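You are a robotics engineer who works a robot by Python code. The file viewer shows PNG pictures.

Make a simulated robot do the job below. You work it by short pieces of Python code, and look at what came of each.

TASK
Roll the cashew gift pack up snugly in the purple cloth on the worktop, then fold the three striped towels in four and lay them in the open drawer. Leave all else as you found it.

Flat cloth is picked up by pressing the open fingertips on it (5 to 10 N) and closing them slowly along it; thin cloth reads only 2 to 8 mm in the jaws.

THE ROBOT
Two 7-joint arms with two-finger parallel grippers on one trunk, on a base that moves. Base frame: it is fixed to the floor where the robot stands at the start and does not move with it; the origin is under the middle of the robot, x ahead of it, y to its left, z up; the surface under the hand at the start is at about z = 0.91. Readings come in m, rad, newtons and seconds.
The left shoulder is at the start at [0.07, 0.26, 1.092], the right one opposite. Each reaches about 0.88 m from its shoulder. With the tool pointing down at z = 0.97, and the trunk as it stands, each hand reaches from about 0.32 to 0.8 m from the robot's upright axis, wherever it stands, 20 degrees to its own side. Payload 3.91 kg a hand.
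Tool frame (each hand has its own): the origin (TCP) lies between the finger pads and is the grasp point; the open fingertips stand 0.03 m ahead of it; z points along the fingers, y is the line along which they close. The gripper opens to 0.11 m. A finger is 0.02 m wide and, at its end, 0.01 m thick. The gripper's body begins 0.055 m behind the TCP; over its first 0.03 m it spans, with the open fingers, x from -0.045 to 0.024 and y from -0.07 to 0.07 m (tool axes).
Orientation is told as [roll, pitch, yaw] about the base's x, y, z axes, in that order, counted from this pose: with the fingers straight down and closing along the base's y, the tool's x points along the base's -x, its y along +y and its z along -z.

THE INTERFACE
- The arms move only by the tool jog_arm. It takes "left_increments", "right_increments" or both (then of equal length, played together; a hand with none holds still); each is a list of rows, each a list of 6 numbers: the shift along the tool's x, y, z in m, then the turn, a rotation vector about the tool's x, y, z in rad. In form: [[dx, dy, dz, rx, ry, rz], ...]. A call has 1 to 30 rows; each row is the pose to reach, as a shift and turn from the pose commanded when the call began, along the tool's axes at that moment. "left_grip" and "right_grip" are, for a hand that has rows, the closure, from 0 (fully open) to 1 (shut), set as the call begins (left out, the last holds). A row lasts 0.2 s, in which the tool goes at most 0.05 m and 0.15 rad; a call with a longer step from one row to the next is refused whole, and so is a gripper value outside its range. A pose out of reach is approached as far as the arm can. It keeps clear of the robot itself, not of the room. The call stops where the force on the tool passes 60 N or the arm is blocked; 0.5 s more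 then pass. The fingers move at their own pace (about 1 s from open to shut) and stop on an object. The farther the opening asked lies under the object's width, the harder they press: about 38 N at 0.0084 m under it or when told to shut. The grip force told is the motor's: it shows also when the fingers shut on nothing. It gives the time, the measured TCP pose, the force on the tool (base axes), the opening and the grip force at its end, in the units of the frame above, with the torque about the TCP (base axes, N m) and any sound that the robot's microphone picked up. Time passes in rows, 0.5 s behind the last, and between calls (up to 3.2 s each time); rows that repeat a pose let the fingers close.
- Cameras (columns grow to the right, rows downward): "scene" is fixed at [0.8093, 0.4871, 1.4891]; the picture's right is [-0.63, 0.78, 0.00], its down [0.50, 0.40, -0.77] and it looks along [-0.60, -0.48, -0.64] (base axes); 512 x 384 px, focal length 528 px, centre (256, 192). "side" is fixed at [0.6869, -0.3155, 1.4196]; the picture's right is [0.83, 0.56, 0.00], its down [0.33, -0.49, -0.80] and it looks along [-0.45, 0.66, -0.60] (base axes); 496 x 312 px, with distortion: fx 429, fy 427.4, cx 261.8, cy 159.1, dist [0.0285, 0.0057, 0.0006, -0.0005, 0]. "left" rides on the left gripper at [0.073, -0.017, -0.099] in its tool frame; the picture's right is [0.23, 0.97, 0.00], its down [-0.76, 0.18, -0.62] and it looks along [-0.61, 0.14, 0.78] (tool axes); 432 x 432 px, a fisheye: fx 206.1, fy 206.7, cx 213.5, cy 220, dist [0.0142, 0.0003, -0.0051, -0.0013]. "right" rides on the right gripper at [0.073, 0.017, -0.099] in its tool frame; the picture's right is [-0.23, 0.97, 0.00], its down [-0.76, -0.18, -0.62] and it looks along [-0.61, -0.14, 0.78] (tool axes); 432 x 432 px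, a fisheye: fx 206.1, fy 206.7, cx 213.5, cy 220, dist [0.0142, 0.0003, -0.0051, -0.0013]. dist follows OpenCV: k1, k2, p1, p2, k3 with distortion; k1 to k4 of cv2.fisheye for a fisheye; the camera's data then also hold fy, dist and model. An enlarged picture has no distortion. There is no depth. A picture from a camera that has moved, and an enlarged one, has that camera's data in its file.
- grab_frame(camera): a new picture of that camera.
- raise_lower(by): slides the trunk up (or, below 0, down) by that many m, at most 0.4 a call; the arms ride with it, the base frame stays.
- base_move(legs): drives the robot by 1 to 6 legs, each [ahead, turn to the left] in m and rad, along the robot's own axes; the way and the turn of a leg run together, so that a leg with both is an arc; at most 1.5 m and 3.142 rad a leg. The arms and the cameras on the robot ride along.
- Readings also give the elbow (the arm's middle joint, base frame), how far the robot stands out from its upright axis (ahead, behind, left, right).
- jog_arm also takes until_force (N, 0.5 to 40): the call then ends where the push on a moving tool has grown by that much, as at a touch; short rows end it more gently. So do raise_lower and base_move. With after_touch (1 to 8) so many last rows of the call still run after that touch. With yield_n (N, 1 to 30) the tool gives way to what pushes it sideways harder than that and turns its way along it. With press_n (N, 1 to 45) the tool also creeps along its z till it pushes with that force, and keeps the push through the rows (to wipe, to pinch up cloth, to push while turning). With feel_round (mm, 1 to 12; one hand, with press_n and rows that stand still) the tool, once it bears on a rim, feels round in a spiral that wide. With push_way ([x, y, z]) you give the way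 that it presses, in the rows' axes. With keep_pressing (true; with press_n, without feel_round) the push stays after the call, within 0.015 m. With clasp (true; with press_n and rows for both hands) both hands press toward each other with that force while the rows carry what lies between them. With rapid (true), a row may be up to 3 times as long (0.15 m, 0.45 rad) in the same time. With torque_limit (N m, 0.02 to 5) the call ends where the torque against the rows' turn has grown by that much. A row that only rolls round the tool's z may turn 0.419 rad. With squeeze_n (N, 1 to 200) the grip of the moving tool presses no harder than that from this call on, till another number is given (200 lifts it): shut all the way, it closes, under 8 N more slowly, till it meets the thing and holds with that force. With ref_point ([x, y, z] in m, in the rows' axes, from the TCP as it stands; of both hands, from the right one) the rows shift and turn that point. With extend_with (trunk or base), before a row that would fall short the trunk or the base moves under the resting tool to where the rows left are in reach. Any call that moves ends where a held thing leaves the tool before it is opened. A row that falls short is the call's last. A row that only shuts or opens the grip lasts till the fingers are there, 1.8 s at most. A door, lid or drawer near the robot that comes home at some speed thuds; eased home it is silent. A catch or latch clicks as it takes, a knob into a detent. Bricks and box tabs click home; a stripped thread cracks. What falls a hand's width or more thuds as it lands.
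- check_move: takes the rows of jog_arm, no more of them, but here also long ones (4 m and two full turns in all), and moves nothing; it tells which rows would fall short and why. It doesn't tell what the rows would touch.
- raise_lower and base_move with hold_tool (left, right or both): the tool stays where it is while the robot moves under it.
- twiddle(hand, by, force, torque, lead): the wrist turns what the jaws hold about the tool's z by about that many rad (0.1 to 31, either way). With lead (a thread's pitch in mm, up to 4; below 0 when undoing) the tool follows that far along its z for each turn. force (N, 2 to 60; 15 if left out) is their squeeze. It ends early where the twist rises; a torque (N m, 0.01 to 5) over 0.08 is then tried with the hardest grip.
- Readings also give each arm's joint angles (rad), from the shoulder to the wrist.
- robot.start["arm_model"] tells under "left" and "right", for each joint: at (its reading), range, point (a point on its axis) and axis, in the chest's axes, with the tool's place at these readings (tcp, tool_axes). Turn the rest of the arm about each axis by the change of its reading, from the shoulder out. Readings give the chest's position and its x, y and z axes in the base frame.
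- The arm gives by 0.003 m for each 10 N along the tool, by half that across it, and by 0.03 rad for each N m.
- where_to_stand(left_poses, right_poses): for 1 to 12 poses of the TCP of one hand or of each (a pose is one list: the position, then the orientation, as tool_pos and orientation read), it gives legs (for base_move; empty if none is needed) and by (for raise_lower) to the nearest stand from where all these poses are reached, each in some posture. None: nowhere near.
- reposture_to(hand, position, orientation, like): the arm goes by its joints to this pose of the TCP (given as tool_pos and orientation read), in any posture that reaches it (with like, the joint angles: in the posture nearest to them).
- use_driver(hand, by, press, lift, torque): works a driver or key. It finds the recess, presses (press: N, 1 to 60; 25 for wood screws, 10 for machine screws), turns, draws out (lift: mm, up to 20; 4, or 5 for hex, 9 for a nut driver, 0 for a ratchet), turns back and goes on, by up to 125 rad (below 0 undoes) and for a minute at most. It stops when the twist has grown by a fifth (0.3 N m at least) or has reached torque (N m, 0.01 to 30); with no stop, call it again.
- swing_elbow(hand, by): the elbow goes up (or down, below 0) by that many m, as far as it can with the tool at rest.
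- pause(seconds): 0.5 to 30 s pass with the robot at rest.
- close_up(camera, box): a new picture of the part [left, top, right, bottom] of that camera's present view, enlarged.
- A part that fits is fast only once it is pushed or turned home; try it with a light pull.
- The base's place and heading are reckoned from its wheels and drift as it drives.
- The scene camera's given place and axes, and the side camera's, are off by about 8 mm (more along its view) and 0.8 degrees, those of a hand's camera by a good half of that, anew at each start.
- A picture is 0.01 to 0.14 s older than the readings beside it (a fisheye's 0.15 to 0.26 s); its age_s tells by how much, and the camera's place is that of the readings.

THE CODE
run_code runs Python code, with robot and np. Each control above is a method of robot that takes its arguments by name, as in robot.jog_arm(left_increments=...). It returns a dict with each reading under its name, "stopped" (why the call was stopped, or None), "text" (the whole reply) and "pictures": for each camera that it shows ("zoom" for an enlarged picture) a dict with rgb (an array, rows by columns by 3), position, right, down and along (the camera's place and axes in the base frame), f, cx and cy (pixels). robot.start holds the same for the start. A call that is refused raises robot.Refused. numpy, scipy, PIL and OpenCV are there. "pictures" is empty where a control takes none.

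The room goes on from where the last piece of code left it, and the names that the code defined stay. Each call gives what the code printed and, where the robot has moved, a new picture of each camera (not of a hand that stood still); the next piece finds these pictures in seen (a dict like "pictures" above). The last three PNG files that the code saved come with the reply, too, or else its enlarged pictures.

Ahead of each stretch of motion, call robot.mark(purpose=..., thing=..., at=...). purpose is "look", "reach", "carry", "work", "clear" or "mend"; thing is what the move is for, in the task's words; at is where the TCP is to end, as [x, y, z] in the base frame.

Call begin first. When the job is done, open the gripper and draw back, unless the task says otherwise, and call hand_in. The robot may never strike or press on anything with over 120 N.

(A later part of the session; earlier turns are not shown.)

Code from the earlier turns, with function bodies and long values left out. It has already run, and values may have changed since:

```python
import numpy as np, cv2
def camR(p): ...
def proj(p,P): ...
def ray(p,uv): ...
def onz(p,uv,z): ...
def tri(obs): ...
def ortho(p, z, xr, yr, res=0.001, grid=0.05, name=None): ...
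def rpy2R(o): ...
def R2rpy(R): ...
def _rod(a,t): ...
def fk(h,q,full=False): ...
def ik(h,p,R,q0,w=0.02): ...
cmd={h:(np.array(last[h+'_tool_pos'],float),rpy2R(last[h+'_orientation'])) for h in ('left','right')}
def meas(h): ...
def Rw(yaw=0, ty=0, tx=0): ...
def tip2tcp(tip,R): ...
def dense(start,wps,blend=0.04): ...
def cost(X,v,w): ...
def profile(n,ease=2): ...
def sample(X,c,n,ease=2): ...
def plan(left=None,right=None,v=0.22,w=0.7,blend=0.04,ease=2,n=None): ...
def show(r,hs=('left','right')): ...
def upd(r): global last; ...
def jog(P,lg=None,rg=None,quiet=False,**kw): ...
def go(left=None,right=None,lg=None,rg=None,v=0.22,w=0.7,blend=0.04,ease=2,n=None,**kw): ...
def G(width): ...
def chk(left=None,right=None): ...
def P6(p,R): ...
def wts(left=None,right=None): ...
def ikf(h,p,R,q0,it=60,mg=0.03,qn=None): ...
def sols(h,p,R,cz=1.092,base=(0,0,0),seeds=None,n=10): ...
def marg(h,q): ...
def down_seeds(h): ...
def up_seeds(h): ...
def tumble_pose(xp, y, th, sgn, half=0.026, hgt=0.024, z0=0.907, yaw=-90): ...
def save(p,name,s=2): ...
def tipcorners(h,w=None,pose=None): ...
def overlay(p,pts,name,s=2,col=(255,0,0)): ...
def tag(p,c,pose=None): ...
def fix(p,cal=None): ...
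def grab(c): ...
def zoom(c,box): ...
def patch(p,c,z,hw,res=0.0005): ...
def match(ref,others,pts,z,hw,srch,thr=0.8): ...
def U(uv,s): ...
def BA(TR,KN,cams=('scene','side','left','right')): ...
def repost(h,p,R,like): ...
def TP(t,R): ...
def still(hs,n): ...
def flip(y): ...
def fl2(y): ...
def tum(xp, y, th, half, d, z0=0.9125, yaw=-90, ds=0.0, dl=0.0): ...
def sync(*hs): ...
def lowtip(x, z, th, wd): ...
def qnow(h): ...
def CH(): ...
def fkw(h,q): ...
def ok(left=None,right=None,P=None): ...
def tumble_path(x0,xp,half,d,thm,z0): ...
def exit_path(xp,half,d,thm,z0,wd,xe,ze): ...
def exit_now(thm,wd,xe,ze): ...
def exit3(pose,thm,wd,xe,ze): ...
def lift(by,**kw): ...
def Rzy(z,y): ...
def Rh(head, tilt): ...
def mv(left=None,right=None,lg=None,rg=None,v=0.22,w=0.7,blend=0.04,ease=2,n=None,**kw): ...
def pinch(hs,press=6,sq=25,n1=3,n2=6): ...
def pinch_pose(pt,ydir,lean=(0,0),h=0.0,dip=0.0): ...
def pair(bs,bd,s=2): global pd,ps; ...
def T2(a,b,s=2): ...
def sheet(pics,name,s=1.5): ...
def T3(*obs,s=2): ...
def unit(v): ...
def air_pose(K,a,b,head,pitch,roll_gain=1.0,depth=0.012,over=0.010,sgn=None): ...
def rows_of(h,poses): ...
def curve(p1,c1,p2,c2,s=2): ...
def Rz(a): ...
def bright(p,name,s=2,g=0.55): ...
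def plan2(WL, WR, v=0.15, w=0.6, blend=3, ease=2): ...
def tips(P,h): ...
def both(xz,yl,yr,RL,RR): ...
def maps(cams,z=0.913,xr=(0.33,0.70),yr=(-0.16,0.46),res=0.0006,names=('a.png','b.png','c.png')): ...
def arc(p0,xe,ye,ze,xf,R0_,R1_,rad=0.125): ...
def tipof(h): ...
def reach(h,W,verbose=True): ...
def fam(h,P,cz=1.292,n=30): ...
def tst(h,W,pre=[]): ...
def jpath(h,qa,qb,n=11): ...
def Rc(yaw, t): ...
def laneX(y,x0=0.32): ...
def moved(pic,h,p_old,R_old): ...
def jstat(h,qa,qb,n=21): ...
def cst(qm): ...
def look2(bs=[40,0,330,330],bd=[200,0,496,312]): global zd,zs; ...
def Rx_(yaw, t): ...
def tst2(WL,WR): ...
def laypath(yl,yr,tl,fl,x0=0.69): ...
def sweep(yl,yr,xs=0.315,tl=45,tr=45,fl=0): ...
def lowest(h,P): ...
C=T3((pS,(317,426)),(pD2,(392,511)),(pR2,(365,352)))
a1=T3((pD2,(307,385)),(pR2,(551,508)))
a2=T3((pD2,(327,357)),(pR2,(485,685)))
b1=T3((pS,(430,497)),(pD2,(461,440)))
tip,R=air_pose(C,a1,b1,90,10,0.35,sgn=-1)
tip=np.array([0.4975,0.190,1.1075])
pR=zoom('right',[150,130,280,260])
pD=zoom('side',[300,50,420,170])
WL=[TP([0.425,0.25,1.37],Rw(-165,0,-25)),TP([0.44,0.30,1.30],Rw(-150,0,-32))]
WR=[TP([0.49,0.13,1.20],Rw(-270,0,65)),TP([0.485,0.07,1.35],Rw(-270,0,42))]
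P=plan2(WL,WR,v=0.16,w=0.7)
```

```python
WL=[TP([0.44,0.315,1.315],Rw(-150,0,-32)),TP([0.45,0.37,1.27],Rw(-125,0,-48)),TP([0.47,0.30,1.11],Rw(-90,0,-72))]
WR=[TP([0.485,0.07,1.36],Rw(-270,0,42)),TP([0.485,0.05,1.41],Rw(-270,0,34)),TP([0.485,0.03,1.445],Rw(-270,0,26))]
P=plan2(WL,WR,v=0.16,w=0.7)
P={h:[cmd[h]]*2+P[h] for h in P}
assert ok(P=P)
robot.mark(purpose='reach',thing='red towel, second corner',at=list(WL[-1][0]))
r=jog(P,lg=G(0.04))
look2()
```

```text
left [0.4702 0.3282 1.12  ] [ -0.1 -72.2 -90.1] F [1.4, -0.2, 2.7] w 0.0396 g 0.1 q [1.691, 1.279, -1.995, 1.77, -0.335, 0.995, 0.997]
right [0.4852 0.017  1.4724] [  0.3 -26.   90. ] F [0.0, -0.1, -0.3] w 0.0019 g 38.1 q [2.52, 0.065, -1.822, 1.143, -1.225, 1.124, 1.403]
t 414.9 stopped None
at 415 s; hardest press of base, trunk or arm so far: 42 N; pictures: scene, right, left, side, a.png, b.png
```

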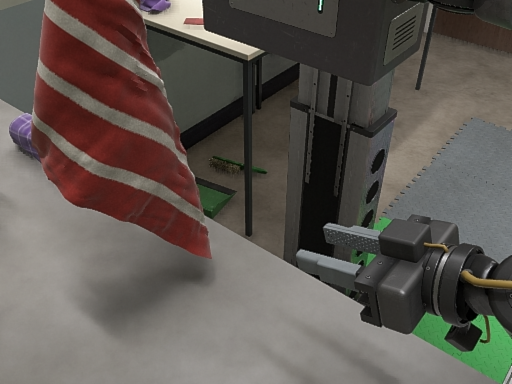

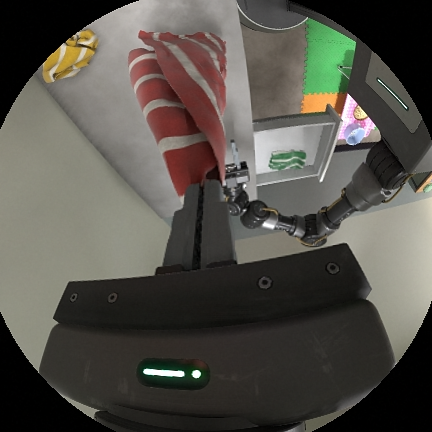

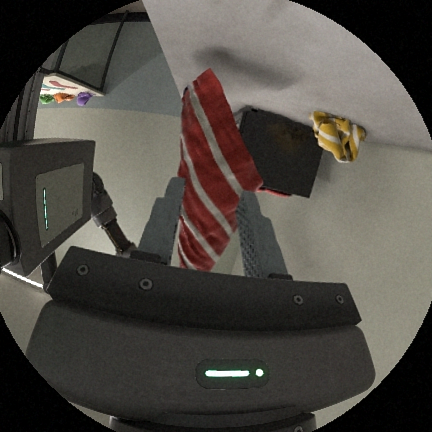

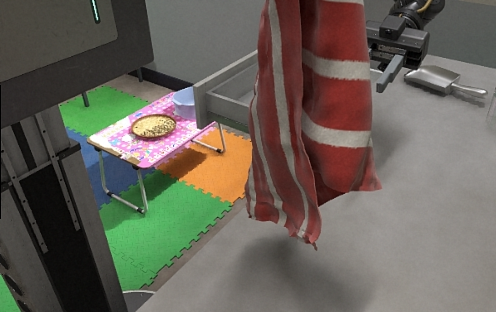

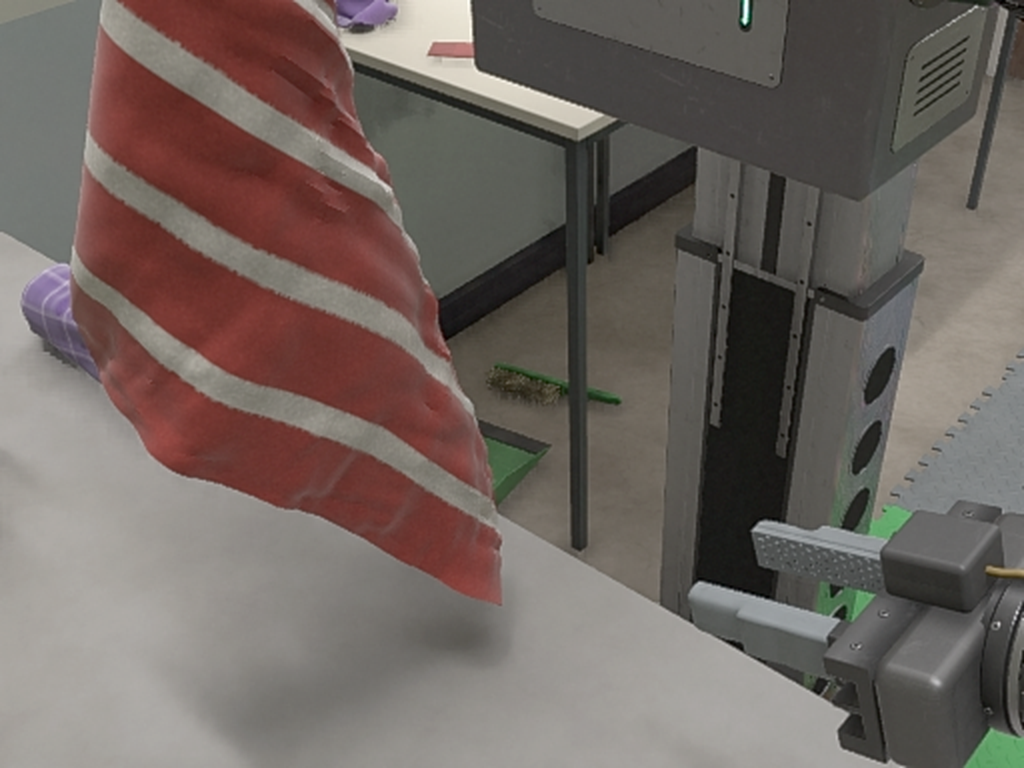

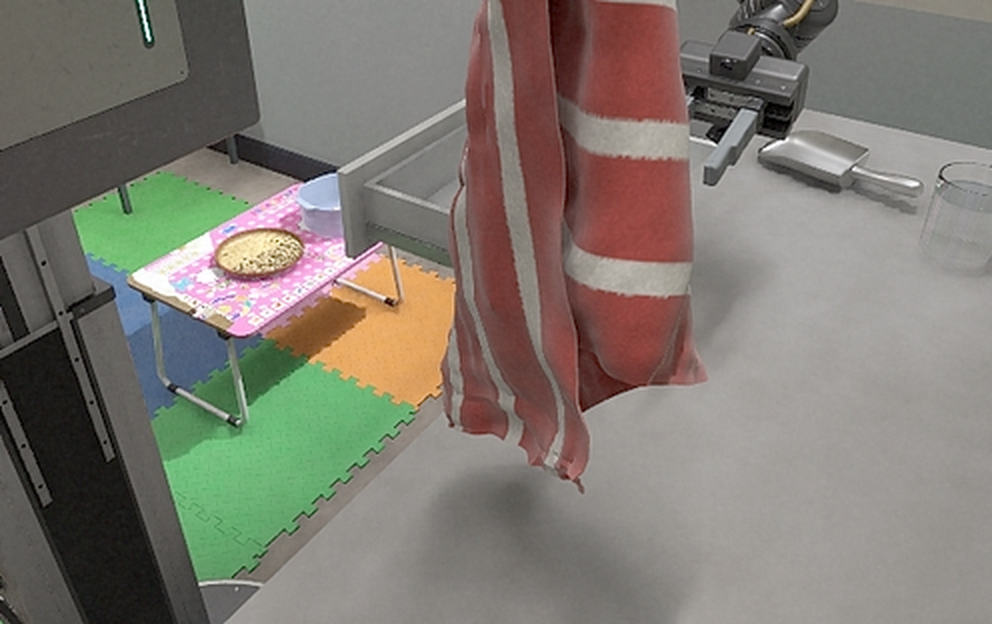

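```python
pL=zoom('left',[120,50,330,260]); bright(pL,'a.png',g=0.6)
pR=zoom('right',[110,10,290,190]); bright(pR,'b.png',g=0.6)
pD=zoom('side',[190,70,430,280]); bright(pD,'c.png',g=0.6)
pS=zoom('scene',[0,0,280,280])
```

```text
at 420 s; hardest press of base, trunk or arm so far: 42 N; pictures: a.png, b.png, c.png
```

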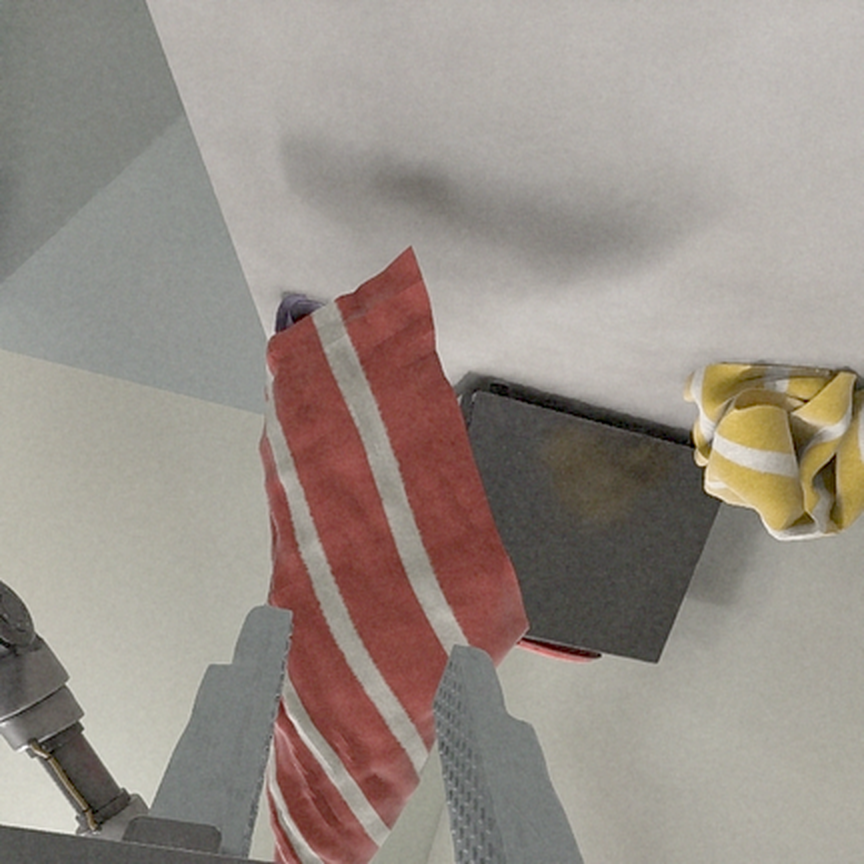

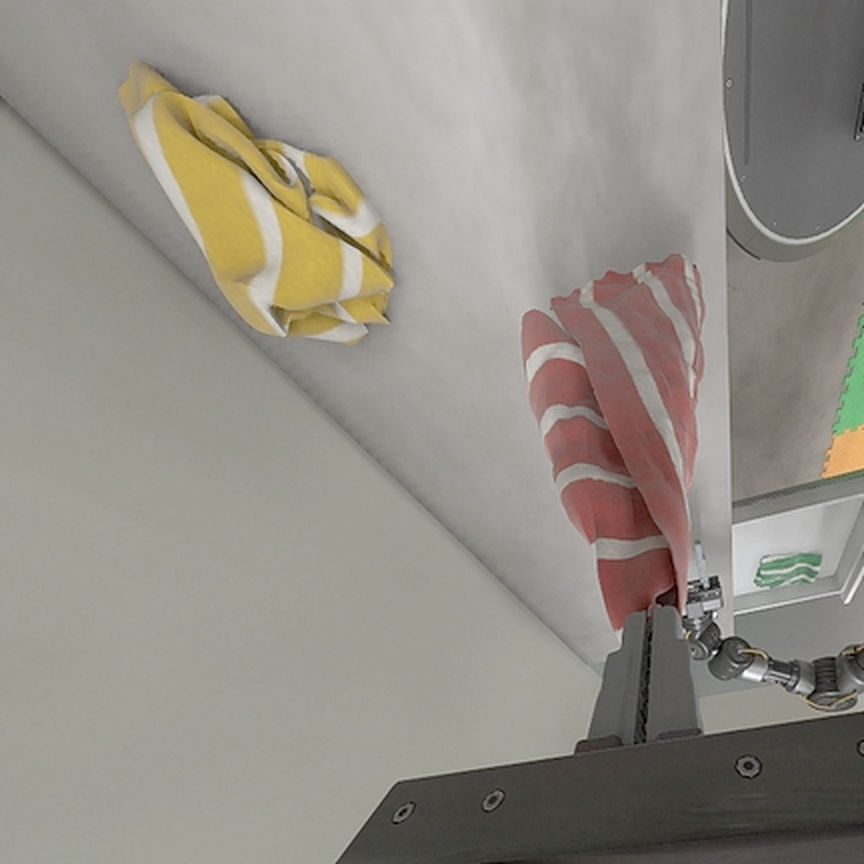

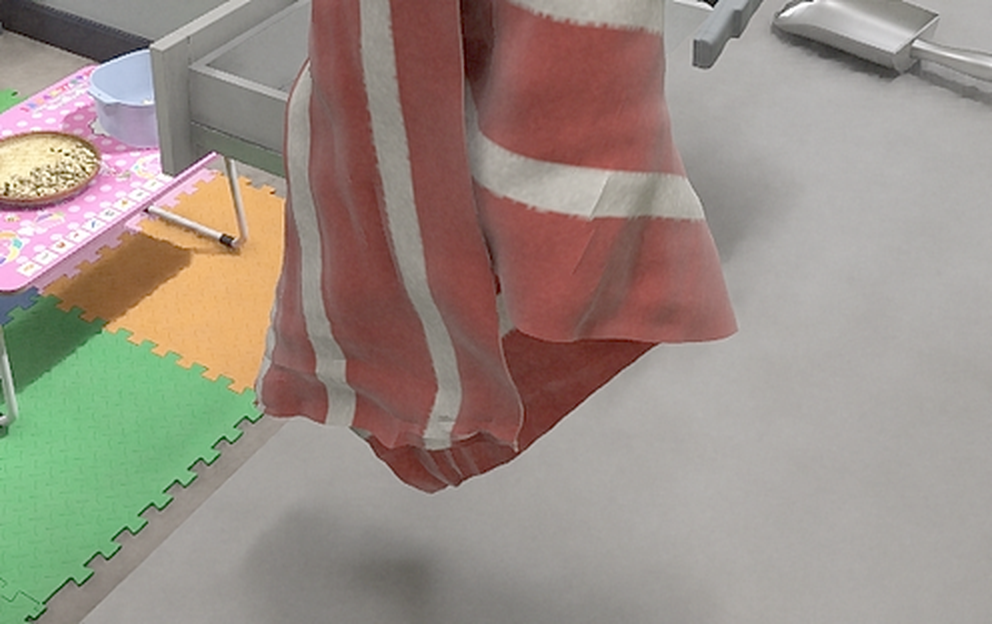

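```python
pL=zoom('left',[120,50,330,260]); bright(pL,'a.png',g=0.6)
pS=zoom('scene',[0,0,300,300]); bright(pS,'b.png',g=0.6)
pD=zoom('side',[190,70,430,280]); bright(pD,'c.png',g=0.6)
pR=zoom('right',[110,10,290,190])
```

```text
at 420 s; hardest press of base, trunk or arm so far: 42 N; pictures: a.png, b.png, c.png
```

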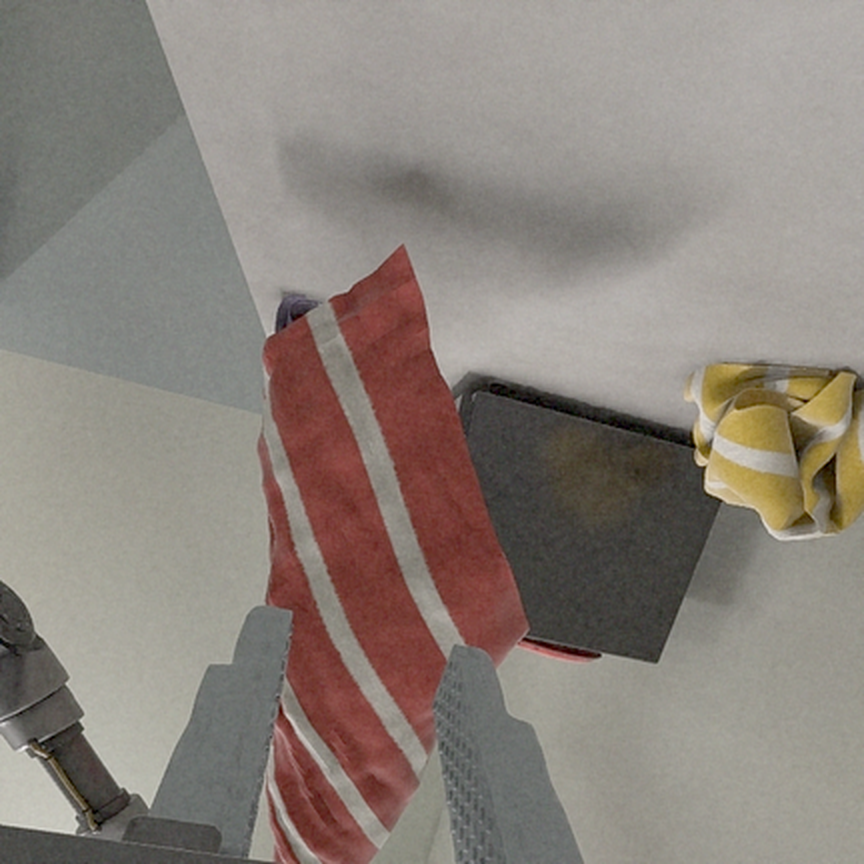

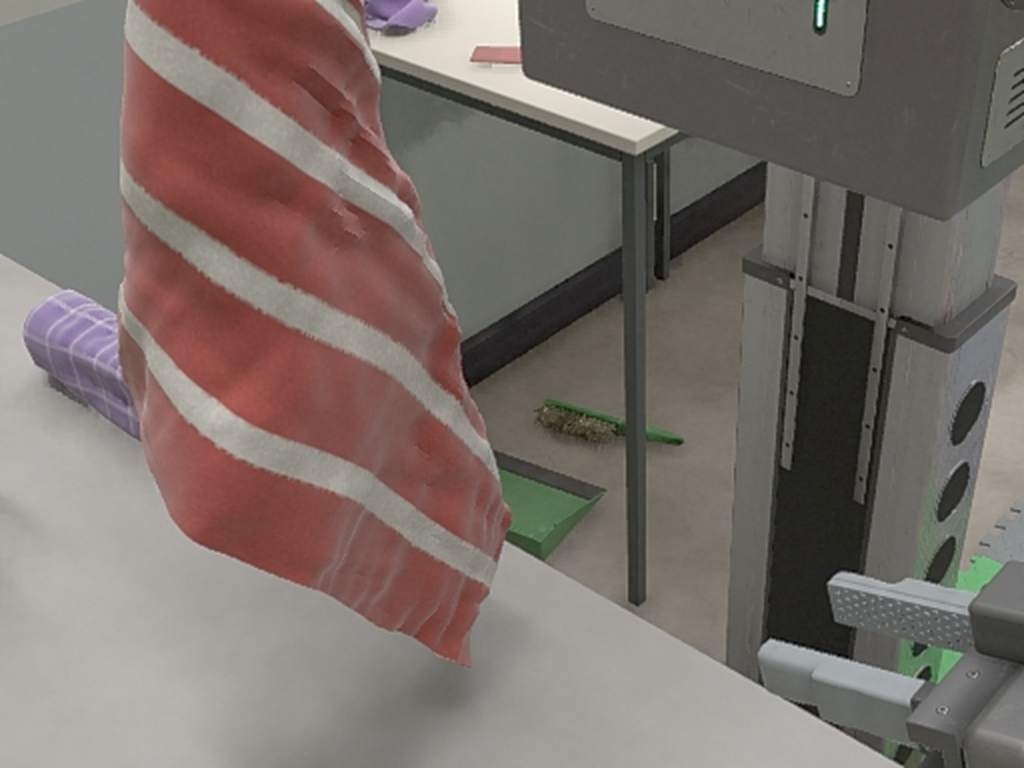

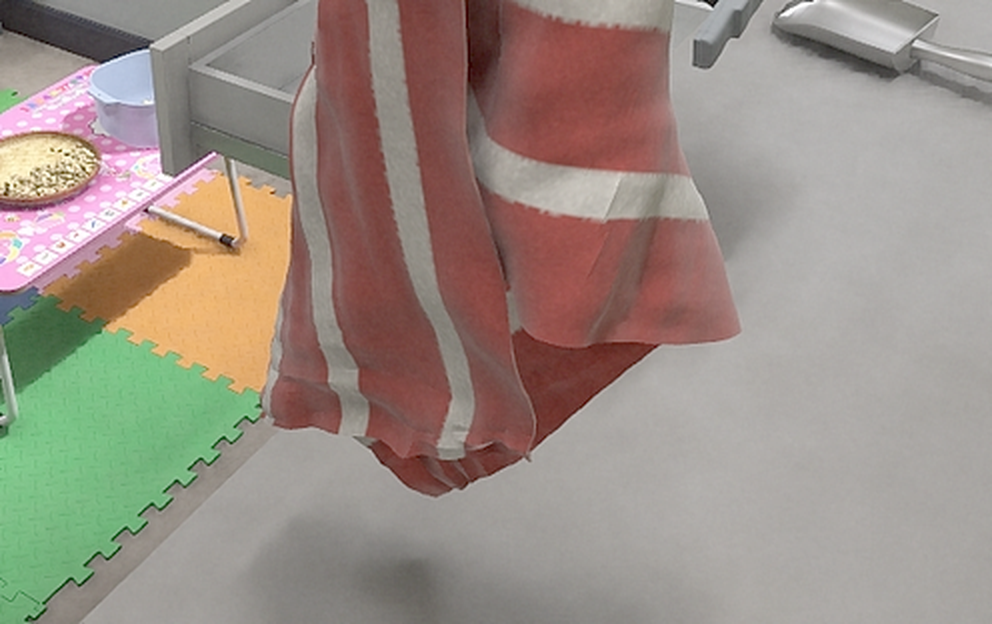

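```python
bright(pR,'a.png',g=0.6)
D=T3((pL,(403,244)),(pS,(470,667)))
print(proj(pD,D)*2)
for z in (1.02,1.04,1.06,1.08):
    X=onz(pD,U((530,458),2),z); print(z,X,proj(pR,X)*2)
```

```text
[0.4688 0.0908 0.9499] [0.0018 0.0018]
[440.8253 485.9601]
1.02 [0.5239 0.0679 1.02  ] [596.2545 353.065 ]
1.04 [0.5319 0.0489 1.04  ] [582.9105 341.1722]
1.06 [0.5398 0.03   1.06  ] [567.5338 327.4677]
1.08 [0.5478 0.0111 1.08  ] [549.6215 311.5034]
at 420 s; hardest press of base, trunk or arm so far: 42 N; pictures: a.png
```

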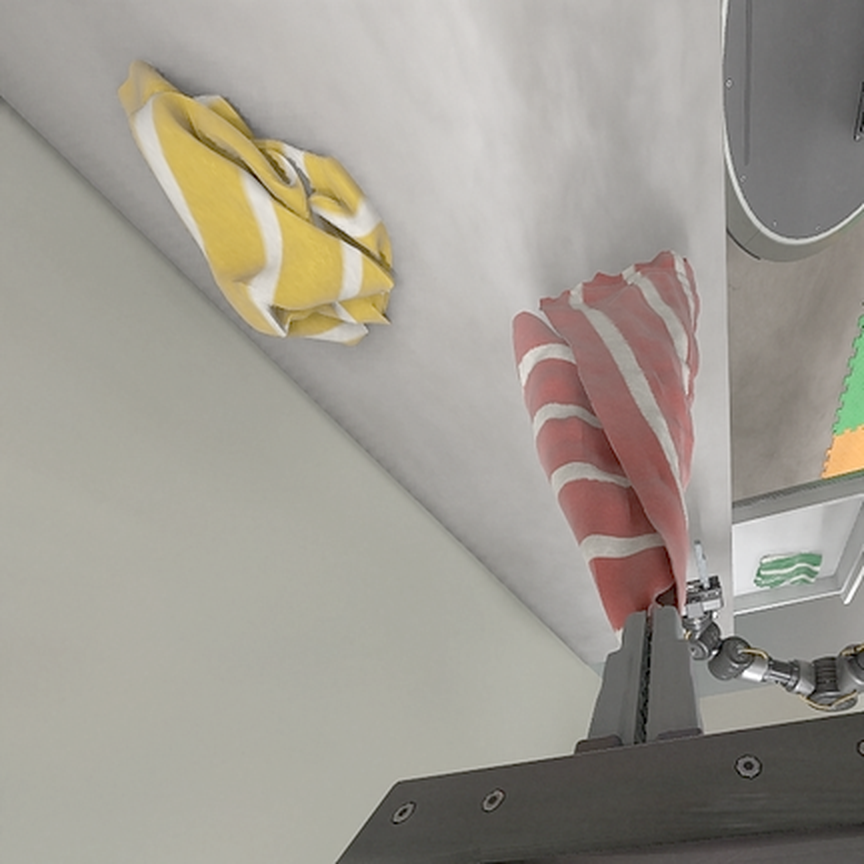

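```python
print([ (j['range']) for j in robot.start['arm_model']['right']['joints']] if 'joints' in robot.start['arm_model']['right'] else robot.start['arm_model']['right'].keys())
for y in (-300,-330,-345,-360,-380):
    for (ty,tx) in ((0,26),(0,18),(-10,20)):
        W=[TP([0.50,0.03,1.445],Rw((y-270)/2,ty,tx)),TP([0.52,0.03,1.445],Rw(y,ty,tx))]
        print(y,ty,tx,tst('right',W))
```

```text
dict_keys(['at', 'range', 'point', 'axis', 'slides', 'tcp', 'tool_axes'])
-300 0 26 OK
-300 0 18 OK
-300 -10 20 OK
-330 0 26 OK
-330 0 18 OK
-330 -10 20 OK
-345 0 26 OK
-345 0 18 OK
-345 -10 20 OK
-360 0 26 OK
-360 0 18 OK
-360 -10 20 OK
-380 0 26 OK
-380 0 18 OK
-380 -10 20 row 2 (row 2: joint 5, 7 at its end (1 is at the shoulder); short by 0.002 m and 0.07 rad
at 420 s; hardest press of base, trunk or arm so far: 42 N; pictures: scene, side
```

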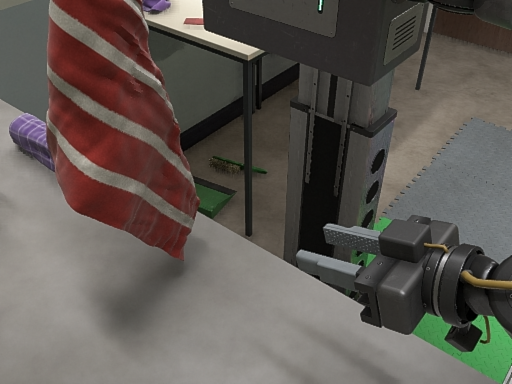

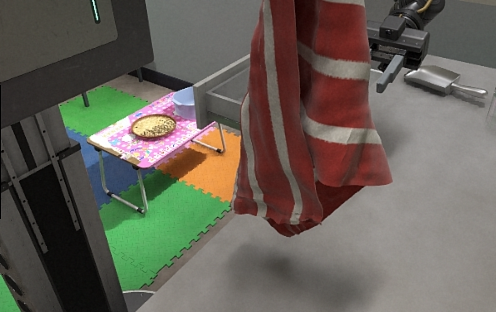

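```python
W=[TP([0.50,0.03,1.445],Rw(-315,0,24)),TP([0.515,0.03,1.445],Rw(-360,0,22))]
robot.mark(purpose='work',thing='red towel',at=list(W[-1][0]))
r=mv(right=W,w=0.5,ease=3)
```

```text
right [0.5154 0.0179 1.4731] [22.2  0.   0. ] F [0.0, -0.3, -0.2] w 0.0019 g 37.9 q [2.55, -0.131, -2.126, 0.867, -1.292, 1.374, 2.712]
t 424.1 stopped None
at 424 s; hardest press of base, trunk or arm so far: 42 N; pictures: scene, right, side
```

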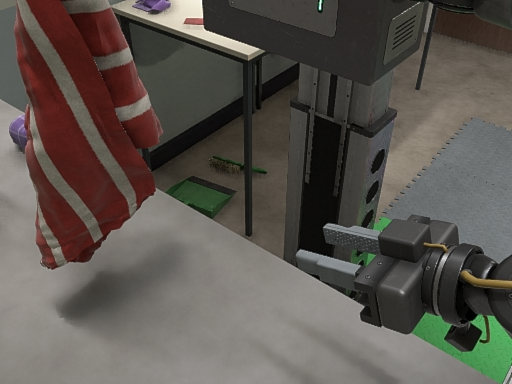

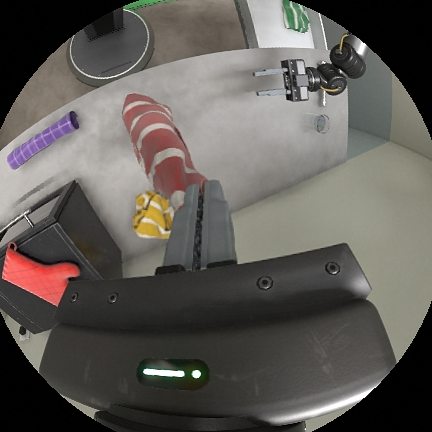

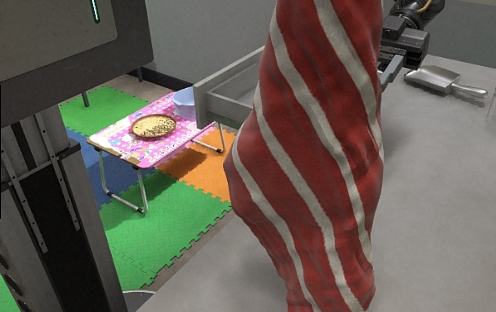

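```python
pL=zoom('left',[120,50,330,260]); bright(pL,'a.png',g=0.6)
pS=zoom('scene',[0,0,300,300]); bright(pS,'b.png',g=0.6)
pD=zoom('side',[190,70,430,280]); bright(pD,'c.png',g=0.6)
```

```text
at 426 s; hardest press of base, trunk or arm so far: 42 N; pictures: a.png, b.png, c.png
```

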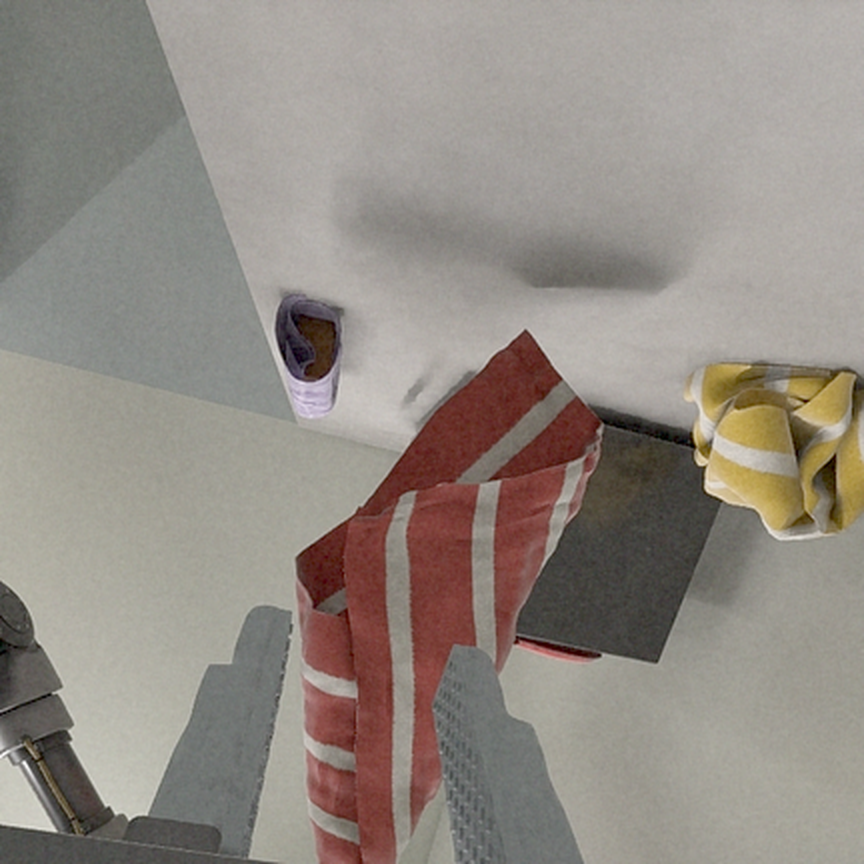

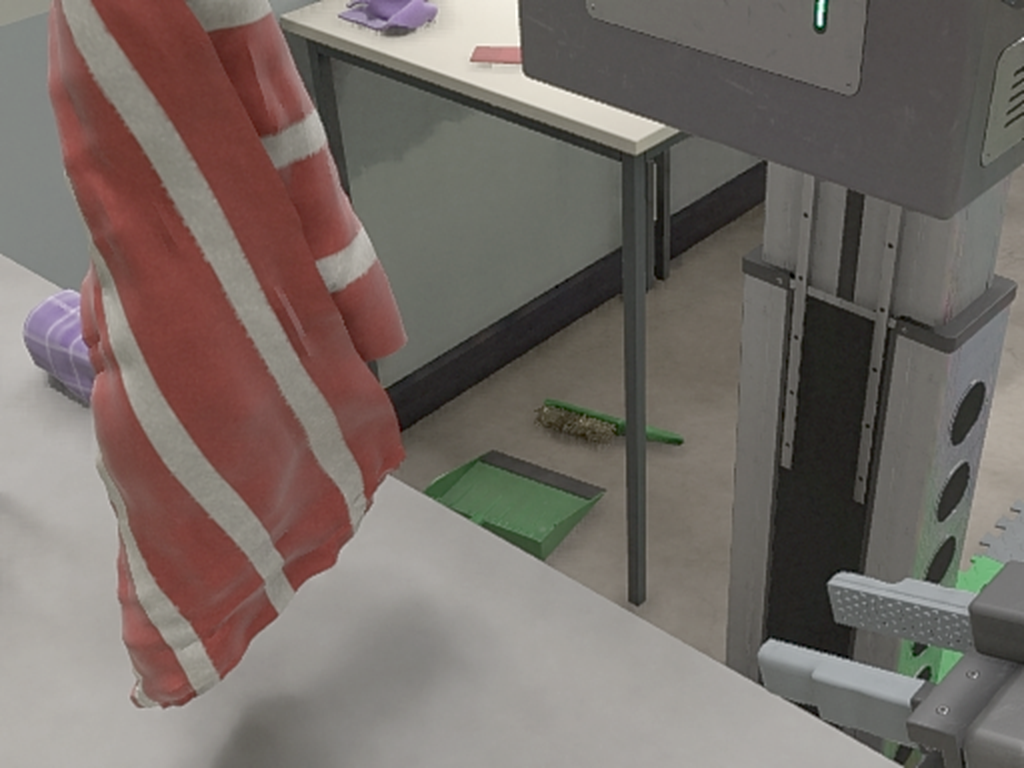

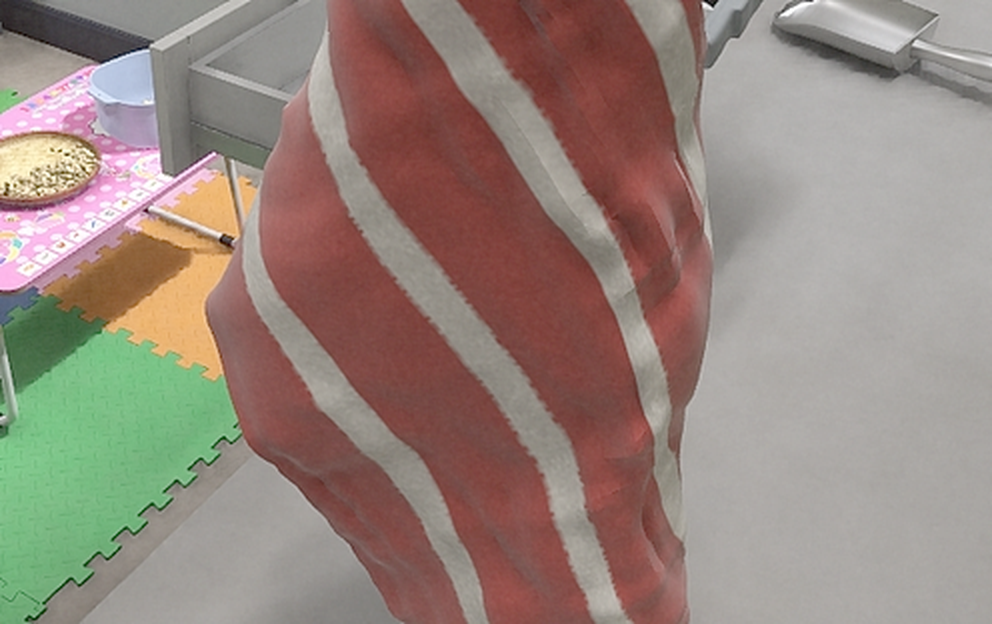

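```python
pL=zoom('left',[170,140,260,230]); bright(pL,'a.png',g=0.6)
pS=zoom('scene',[80,110,200,230]); bright(pS,'b.png',g=0.6)
```

```text
at 428 s; hardest press of base, trunk or arm so far: 42 N; pictures: a.png, b.png
```

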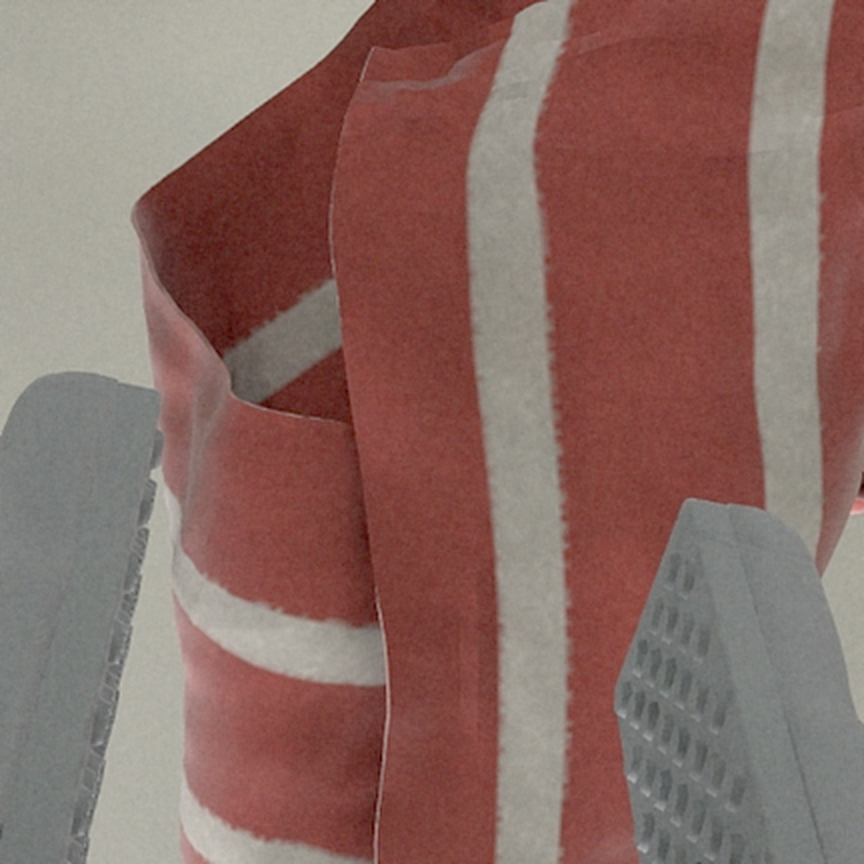

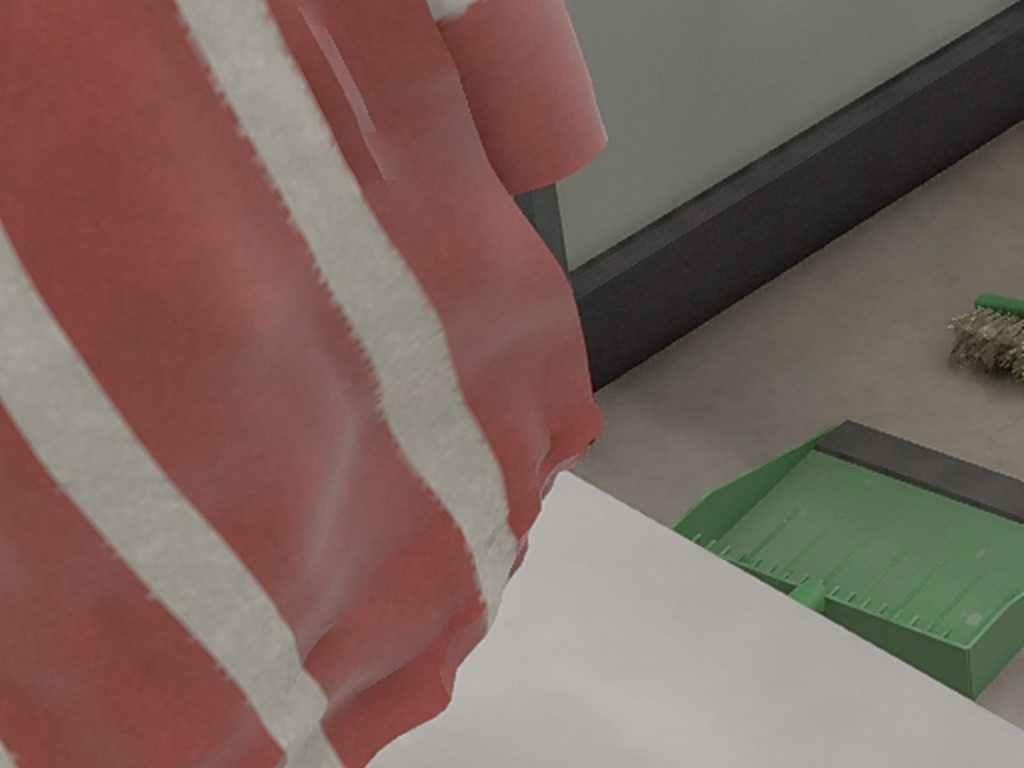

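```python
K=T3((pL,(372,46)),(pS,(590,445)))
T3((pL,(360,85)),(pS,(603,425)))
E1=curve(pL,[(360,85),(340,140),(330,220),(340,320),(355,430),(375,580),(388,690)],pS,[(603,425),(590,380),(578,310),(560,265),(520,205),(490,160),(465,90),(440,20)])
S1=curve(pL,[(470,150),(475,350),(490,500)],pS,[(520,540),(500,470),(465,400),(440,320),(400,250),(360,190),(320,110),(265,0)])
S2=curve(pL,[(535,150),(550,350),(565,500)],pS,[(485,600),(460,530),(410,460),(385,410),(365,340),(320,270),(270,180),(220,90),(178,0)])
T3((pL,(520,12)),(pS,(517,555)))
curve(pL,[(235,393),(280,412),(340,421)],pS,[(607,143),(580,168),(550,184),(515,193)])
```

```text
[0.4707 0.0496 1.0744] [0.0006 0.0006]
[0.4699 0.0541 1.0816] [0.0003 0.0003]
(360, 85) [603. 425.] [0.4699 0.0541 1.0816] 0.0003
(340, 140) [589. 375.] [0.4684 0.0507 1.0924] 0.0001
(330, 220) [579. 317.] [0.4694 0.0516 1.1078] 0.0001
(340, 320) [554. 255.] [0.475  0.0539 1.1266] 0.0
(355, 430) [498. 172.] [0.4826 0.0513 1.1487] 0.0
(375, 580) [459.  72.] [0.4925 0.0581 1.1782] 0.0
(388, 690) [440.  20.] [0.5003 0.0678 1.1978] 0.0015
(470, 150) [490. 449.] [0.4945 0.0497 1.0889] 0.0001
(475, 350) [441. 323.] [0.5035 0.0543 1.127 ] 0.0
(490, 500) [379. 219.] [0.5134 0.056  1.1568] 0.0001
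(535, 150) [427. 484.] [0.5078 0.0458 1.0865] 0.0001
(550, 350) [374. 372.] [0.519  0.0529 1.1241] 0.0
(565, 500) [324. 277.] [0.5286 0.0582 1.1534] 0.0001
[0.4967 0.0537 1.0631] [0.0017 0.0017]
(235, 393) [607. 143.] [0.4575 0.0542 1.1447] 0.0012
(280, 412) [592. 157.] [0.4662 0.0588 1.1467] 0.0
(340, 421) [540. 187.] [0.4787 0.058  1.1462] 0.0
at 428 s; hardest press of base, trunk or arm so far: 42 N; pictures: none, as the robot has not moved
```

```python
def Rh(head,pitch,sgn=1):
    h=np.radians(head); t=np.radians(pitch); z=np.array([np.cos(h)*np.cos(t),np.sin(h)*np.cos(t),-np.sin(t)])
    return Rzy(z,unit(np.cross(z,[0,0,1.]))*sgn)
print(Rh(-90,18,-1).round(2),cmd['left'][1].round(2))
for head in (-50,-40,-30,-20,-10):
    for pitch in (15,25,35):
        R=Rh(head,pitch,-1); tip=np.array([0.492,0.05,1.082])
        W=[TP([0.44,0.2,1.11],Rh((head-90)/2,pitch,-1)),TP(tip-0.06*R[:,2],R),TP(tip,R)]
        print(head,pitch,tst('left',W))
```

```text
[[-0.    1.    0.  ]
 [ 0.31  0.   -0.95]
 [-0.95  0.   -0.31]] [[ 0.    1.    0.  ]
 [ 0.31  0.   -0.95]
 [-0.95  0.   -0.31]]
-50 15 OK
-50 25 row 2 (row 2: joint 4 at its end (1 is at the shoulder); short by 0.015 m and 0.052 rad
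-50 35 OK
-40 15 row 2, 3 (row 2: joint 4 at its end (1 is at the shoulder); short by 0.058 m and 0.209 rad
-40 25 row 2, 3 (row 2: joint 4 at its end (1 is at the shoulder); short by 0.071 m and 0.244 rad
-40 35 row 2, 3 (row 2: joint 4 at its end (1 is at the shoulder); short by 0.077 m and 0.262 rad
-30 15 row 2, 3 (row 2: joint 4 at its end (1 is at the shoulder); short by 0.097 m and 0.384 rad
-30 25 row 2, 3 (row 2: joint 4 at its end (1 is at the shoulder); short by 0.107 m and 0.436 rad
-30 35 row 2, 3 (row 2: joint 4 at its end (1 is at the shoulder); short by 0.112 m and 0.454 rad
-20 15 row 2, 3 (row 2: joint 4 at its end (1 is at the shoulder); short by 0.126 m and 0.524 rad
-20 25 row 2, 3 (row 2: joint 4 at its end (1 is at the shoulder); short by 0.135 m and 0.576 rad
-20 35 row 2, 3 (row 2: joint 4 at its end (1 is at the shoulder); short by 0.141 m and 0.593 rad
-10 15 row 2, 3 (row 2: joint 4 at its end (1 is at the shoulder); short by 0.156 m and 0.681 rad
-10 25 row 1, 2, 3 (row 1: joint 4 at its end (1 is at the shoulder); short by 0.004 m and 0.017 rad
-10 35 row 1, 2, 3 (row 1: joint 4 at its end (1 is at the shoulder); short by 0.007 m and 0.052 rad
at 428 s; hardest press of base, trunk or arm so far: 42 N; pictures: scene, side
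```

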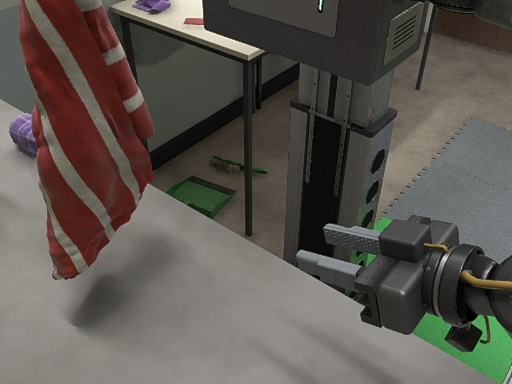

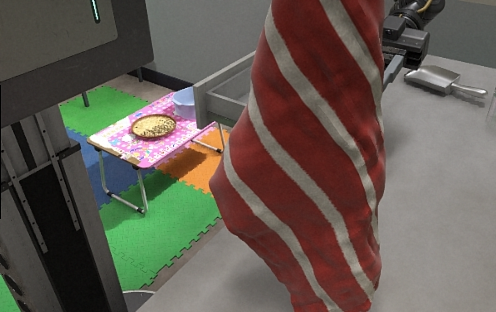

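```python
for p in ([0.56,-0.06,1.445],[0.58,-0.06,1.44],[0.55,-0.08,1.445],[0.53,-0.06,1.445]):
    for y,ty,tx in ((-375,0,22),(-380,0,22),(-380,0,28),(-385,0,28),(-375,-8,22)):
        print(p,y,ty,tx,tst('right',[TP(p,Rw(y,ty,tx))])[:90])
for tip in ([0.535,-0.04,1.082],[0.555,-0.04,1.082]):
  for head in (-50,-45,-40,-35):
    for pitch in (15,):
        R=Rh(head,pitch,-1); tip=np.array(tip)
        W=[TP([0.46,0.15,1.11],Rh((head-90)/2,pitch,-1)),TP(tip-0.05*R[:,2],R),TP(tip,R)]
        print(tip,head,pitch,tst('left',W)[:90])
```

```text
[0.56, -0.06, 1.445] -375 0 22 OK
[0.56, -0.06, 1.445] -380 0 22 OK
[0.56, -0.06, 1.445] -380 0 28 OK
[0.56, -0.06, 1.445] -385 0 28 OK
[0.56, -0.06, 1.445] -375 -8 22 OK
[0.58, -0.06, 1.44] -375 0 22 OK
[0.58, -0.06, 1.44] -380 0 22 OK
[0.58, -0.06, 1.44] -380 0 28 OK
[0.58, -0.06, 1.44] -385 0 28 OK
[0.58, -0.06, 1.44] -375 -8 22 OK
[0.55, -0.08, 1.445] -375 0 22 OK
[0.55, -0.08, 1.445] -380 0 22 OK
[0.55, -0.08, 1.445] -380 0 28 OK
[0.55, -0.08, 1.445] -385 0 28 OK
[0.55, -0.08, 1.445] -375 -8 22 OK
[0.53, -0.06, 1.445] -375 0 22 OK
[0.53, -0.06, 1.445] -380 0 22 OK
[0.53, -0.06, 1.445] -380 0 28 OK
[0.53, -0.06, 1.445] -385 0 28 OK
[0.53, -0.06, 1.445] -375 -8 22 OK
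[ 0.535 -0.04   1.082] -50 15 OK
[ 0.535 -0.04   1.082] -45 15 OK
[ 0.535 -0.04   1.082] -40 15 OK
[ 0.535 -0.04   1.082] -35 15 OK
[ 0.555 -0.04   1.082] -50 15 OK
[ 0.555 -0.04   1.082] -45 15 OK
[ 0.555 -0.04   1.082] -40 15 OK
[ 0.555 -0.04   1.082] -35 15 OK
at 428 s; hardest press of base, trunk or arm so far: 42 N; pictures: scene, side
```

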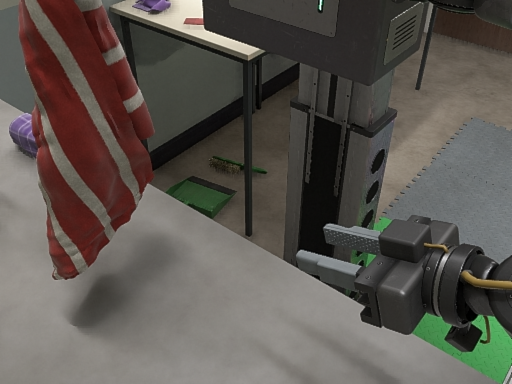

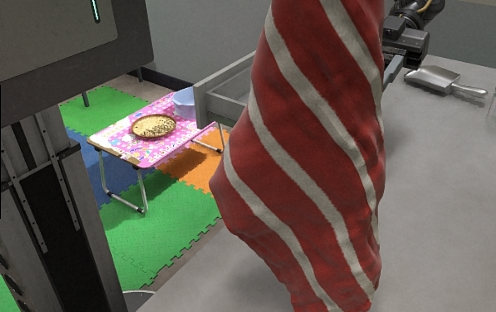

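```python
WR=[TP([0.55,-0.04,1.445],Rw(-381,0,22))]
WL=[TP([0.465,0.115,1.105],Rh(-58,15,-1))]
robot.mark(purpose='reach',thing='red towel, second corner',at=list(WL[-1][0]))
r=mv(left=WL,right=WR,v=0.12,w=0.4,ease=3)
```

```text
left [0.4495 0.1394 1.1137] [ -0.1 -74.8 -58. ] F [1.7, 0.7, 2.8] w 0.0396 g 0.1 q [1.426, 1.082, -1.957, 2.407, 0.164, -0.339, 1.21]
right [ 0.5508 -0.0507  1.4729] [ 20.4   7.8 -19.5] F [0.1, -0.3, -0.3] w 0.0019 g 37.7 q [2.541, -0.113, -2.423, 0.805, -1.243, 1.569, 2.899]
t 431.3 stopped None
at 431 s; hardest press of base, trunk or arm so far: 42 N; pictures: scene, right, left, side
```

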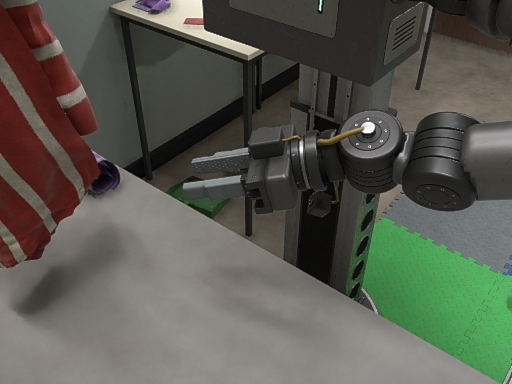

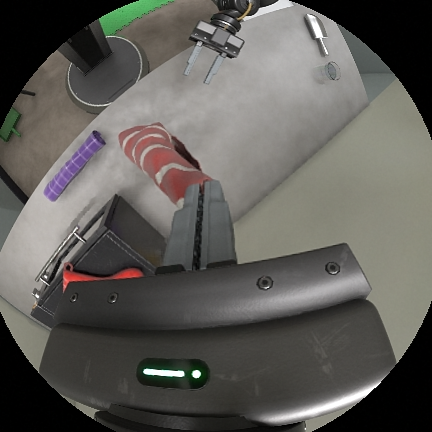

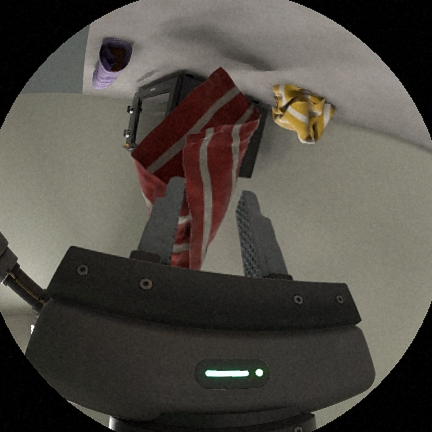

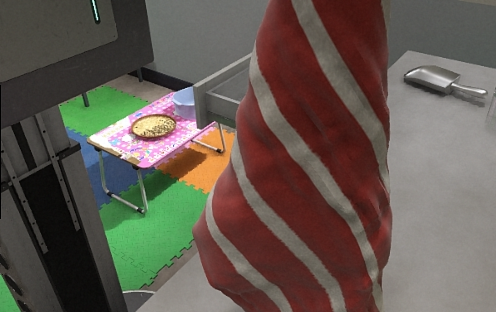

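```python
pL=zoom('left',[150,110,290,250]); bright(pL,'a.png',g=0.6)
pS=zoom('scene',[20,100,170,250]); bright(pS,'b.png',g=0.6)
```

```text
at 432 s; hardest press of base, trunk or arm so far: 42 N; pictures: a.png, b.png
```

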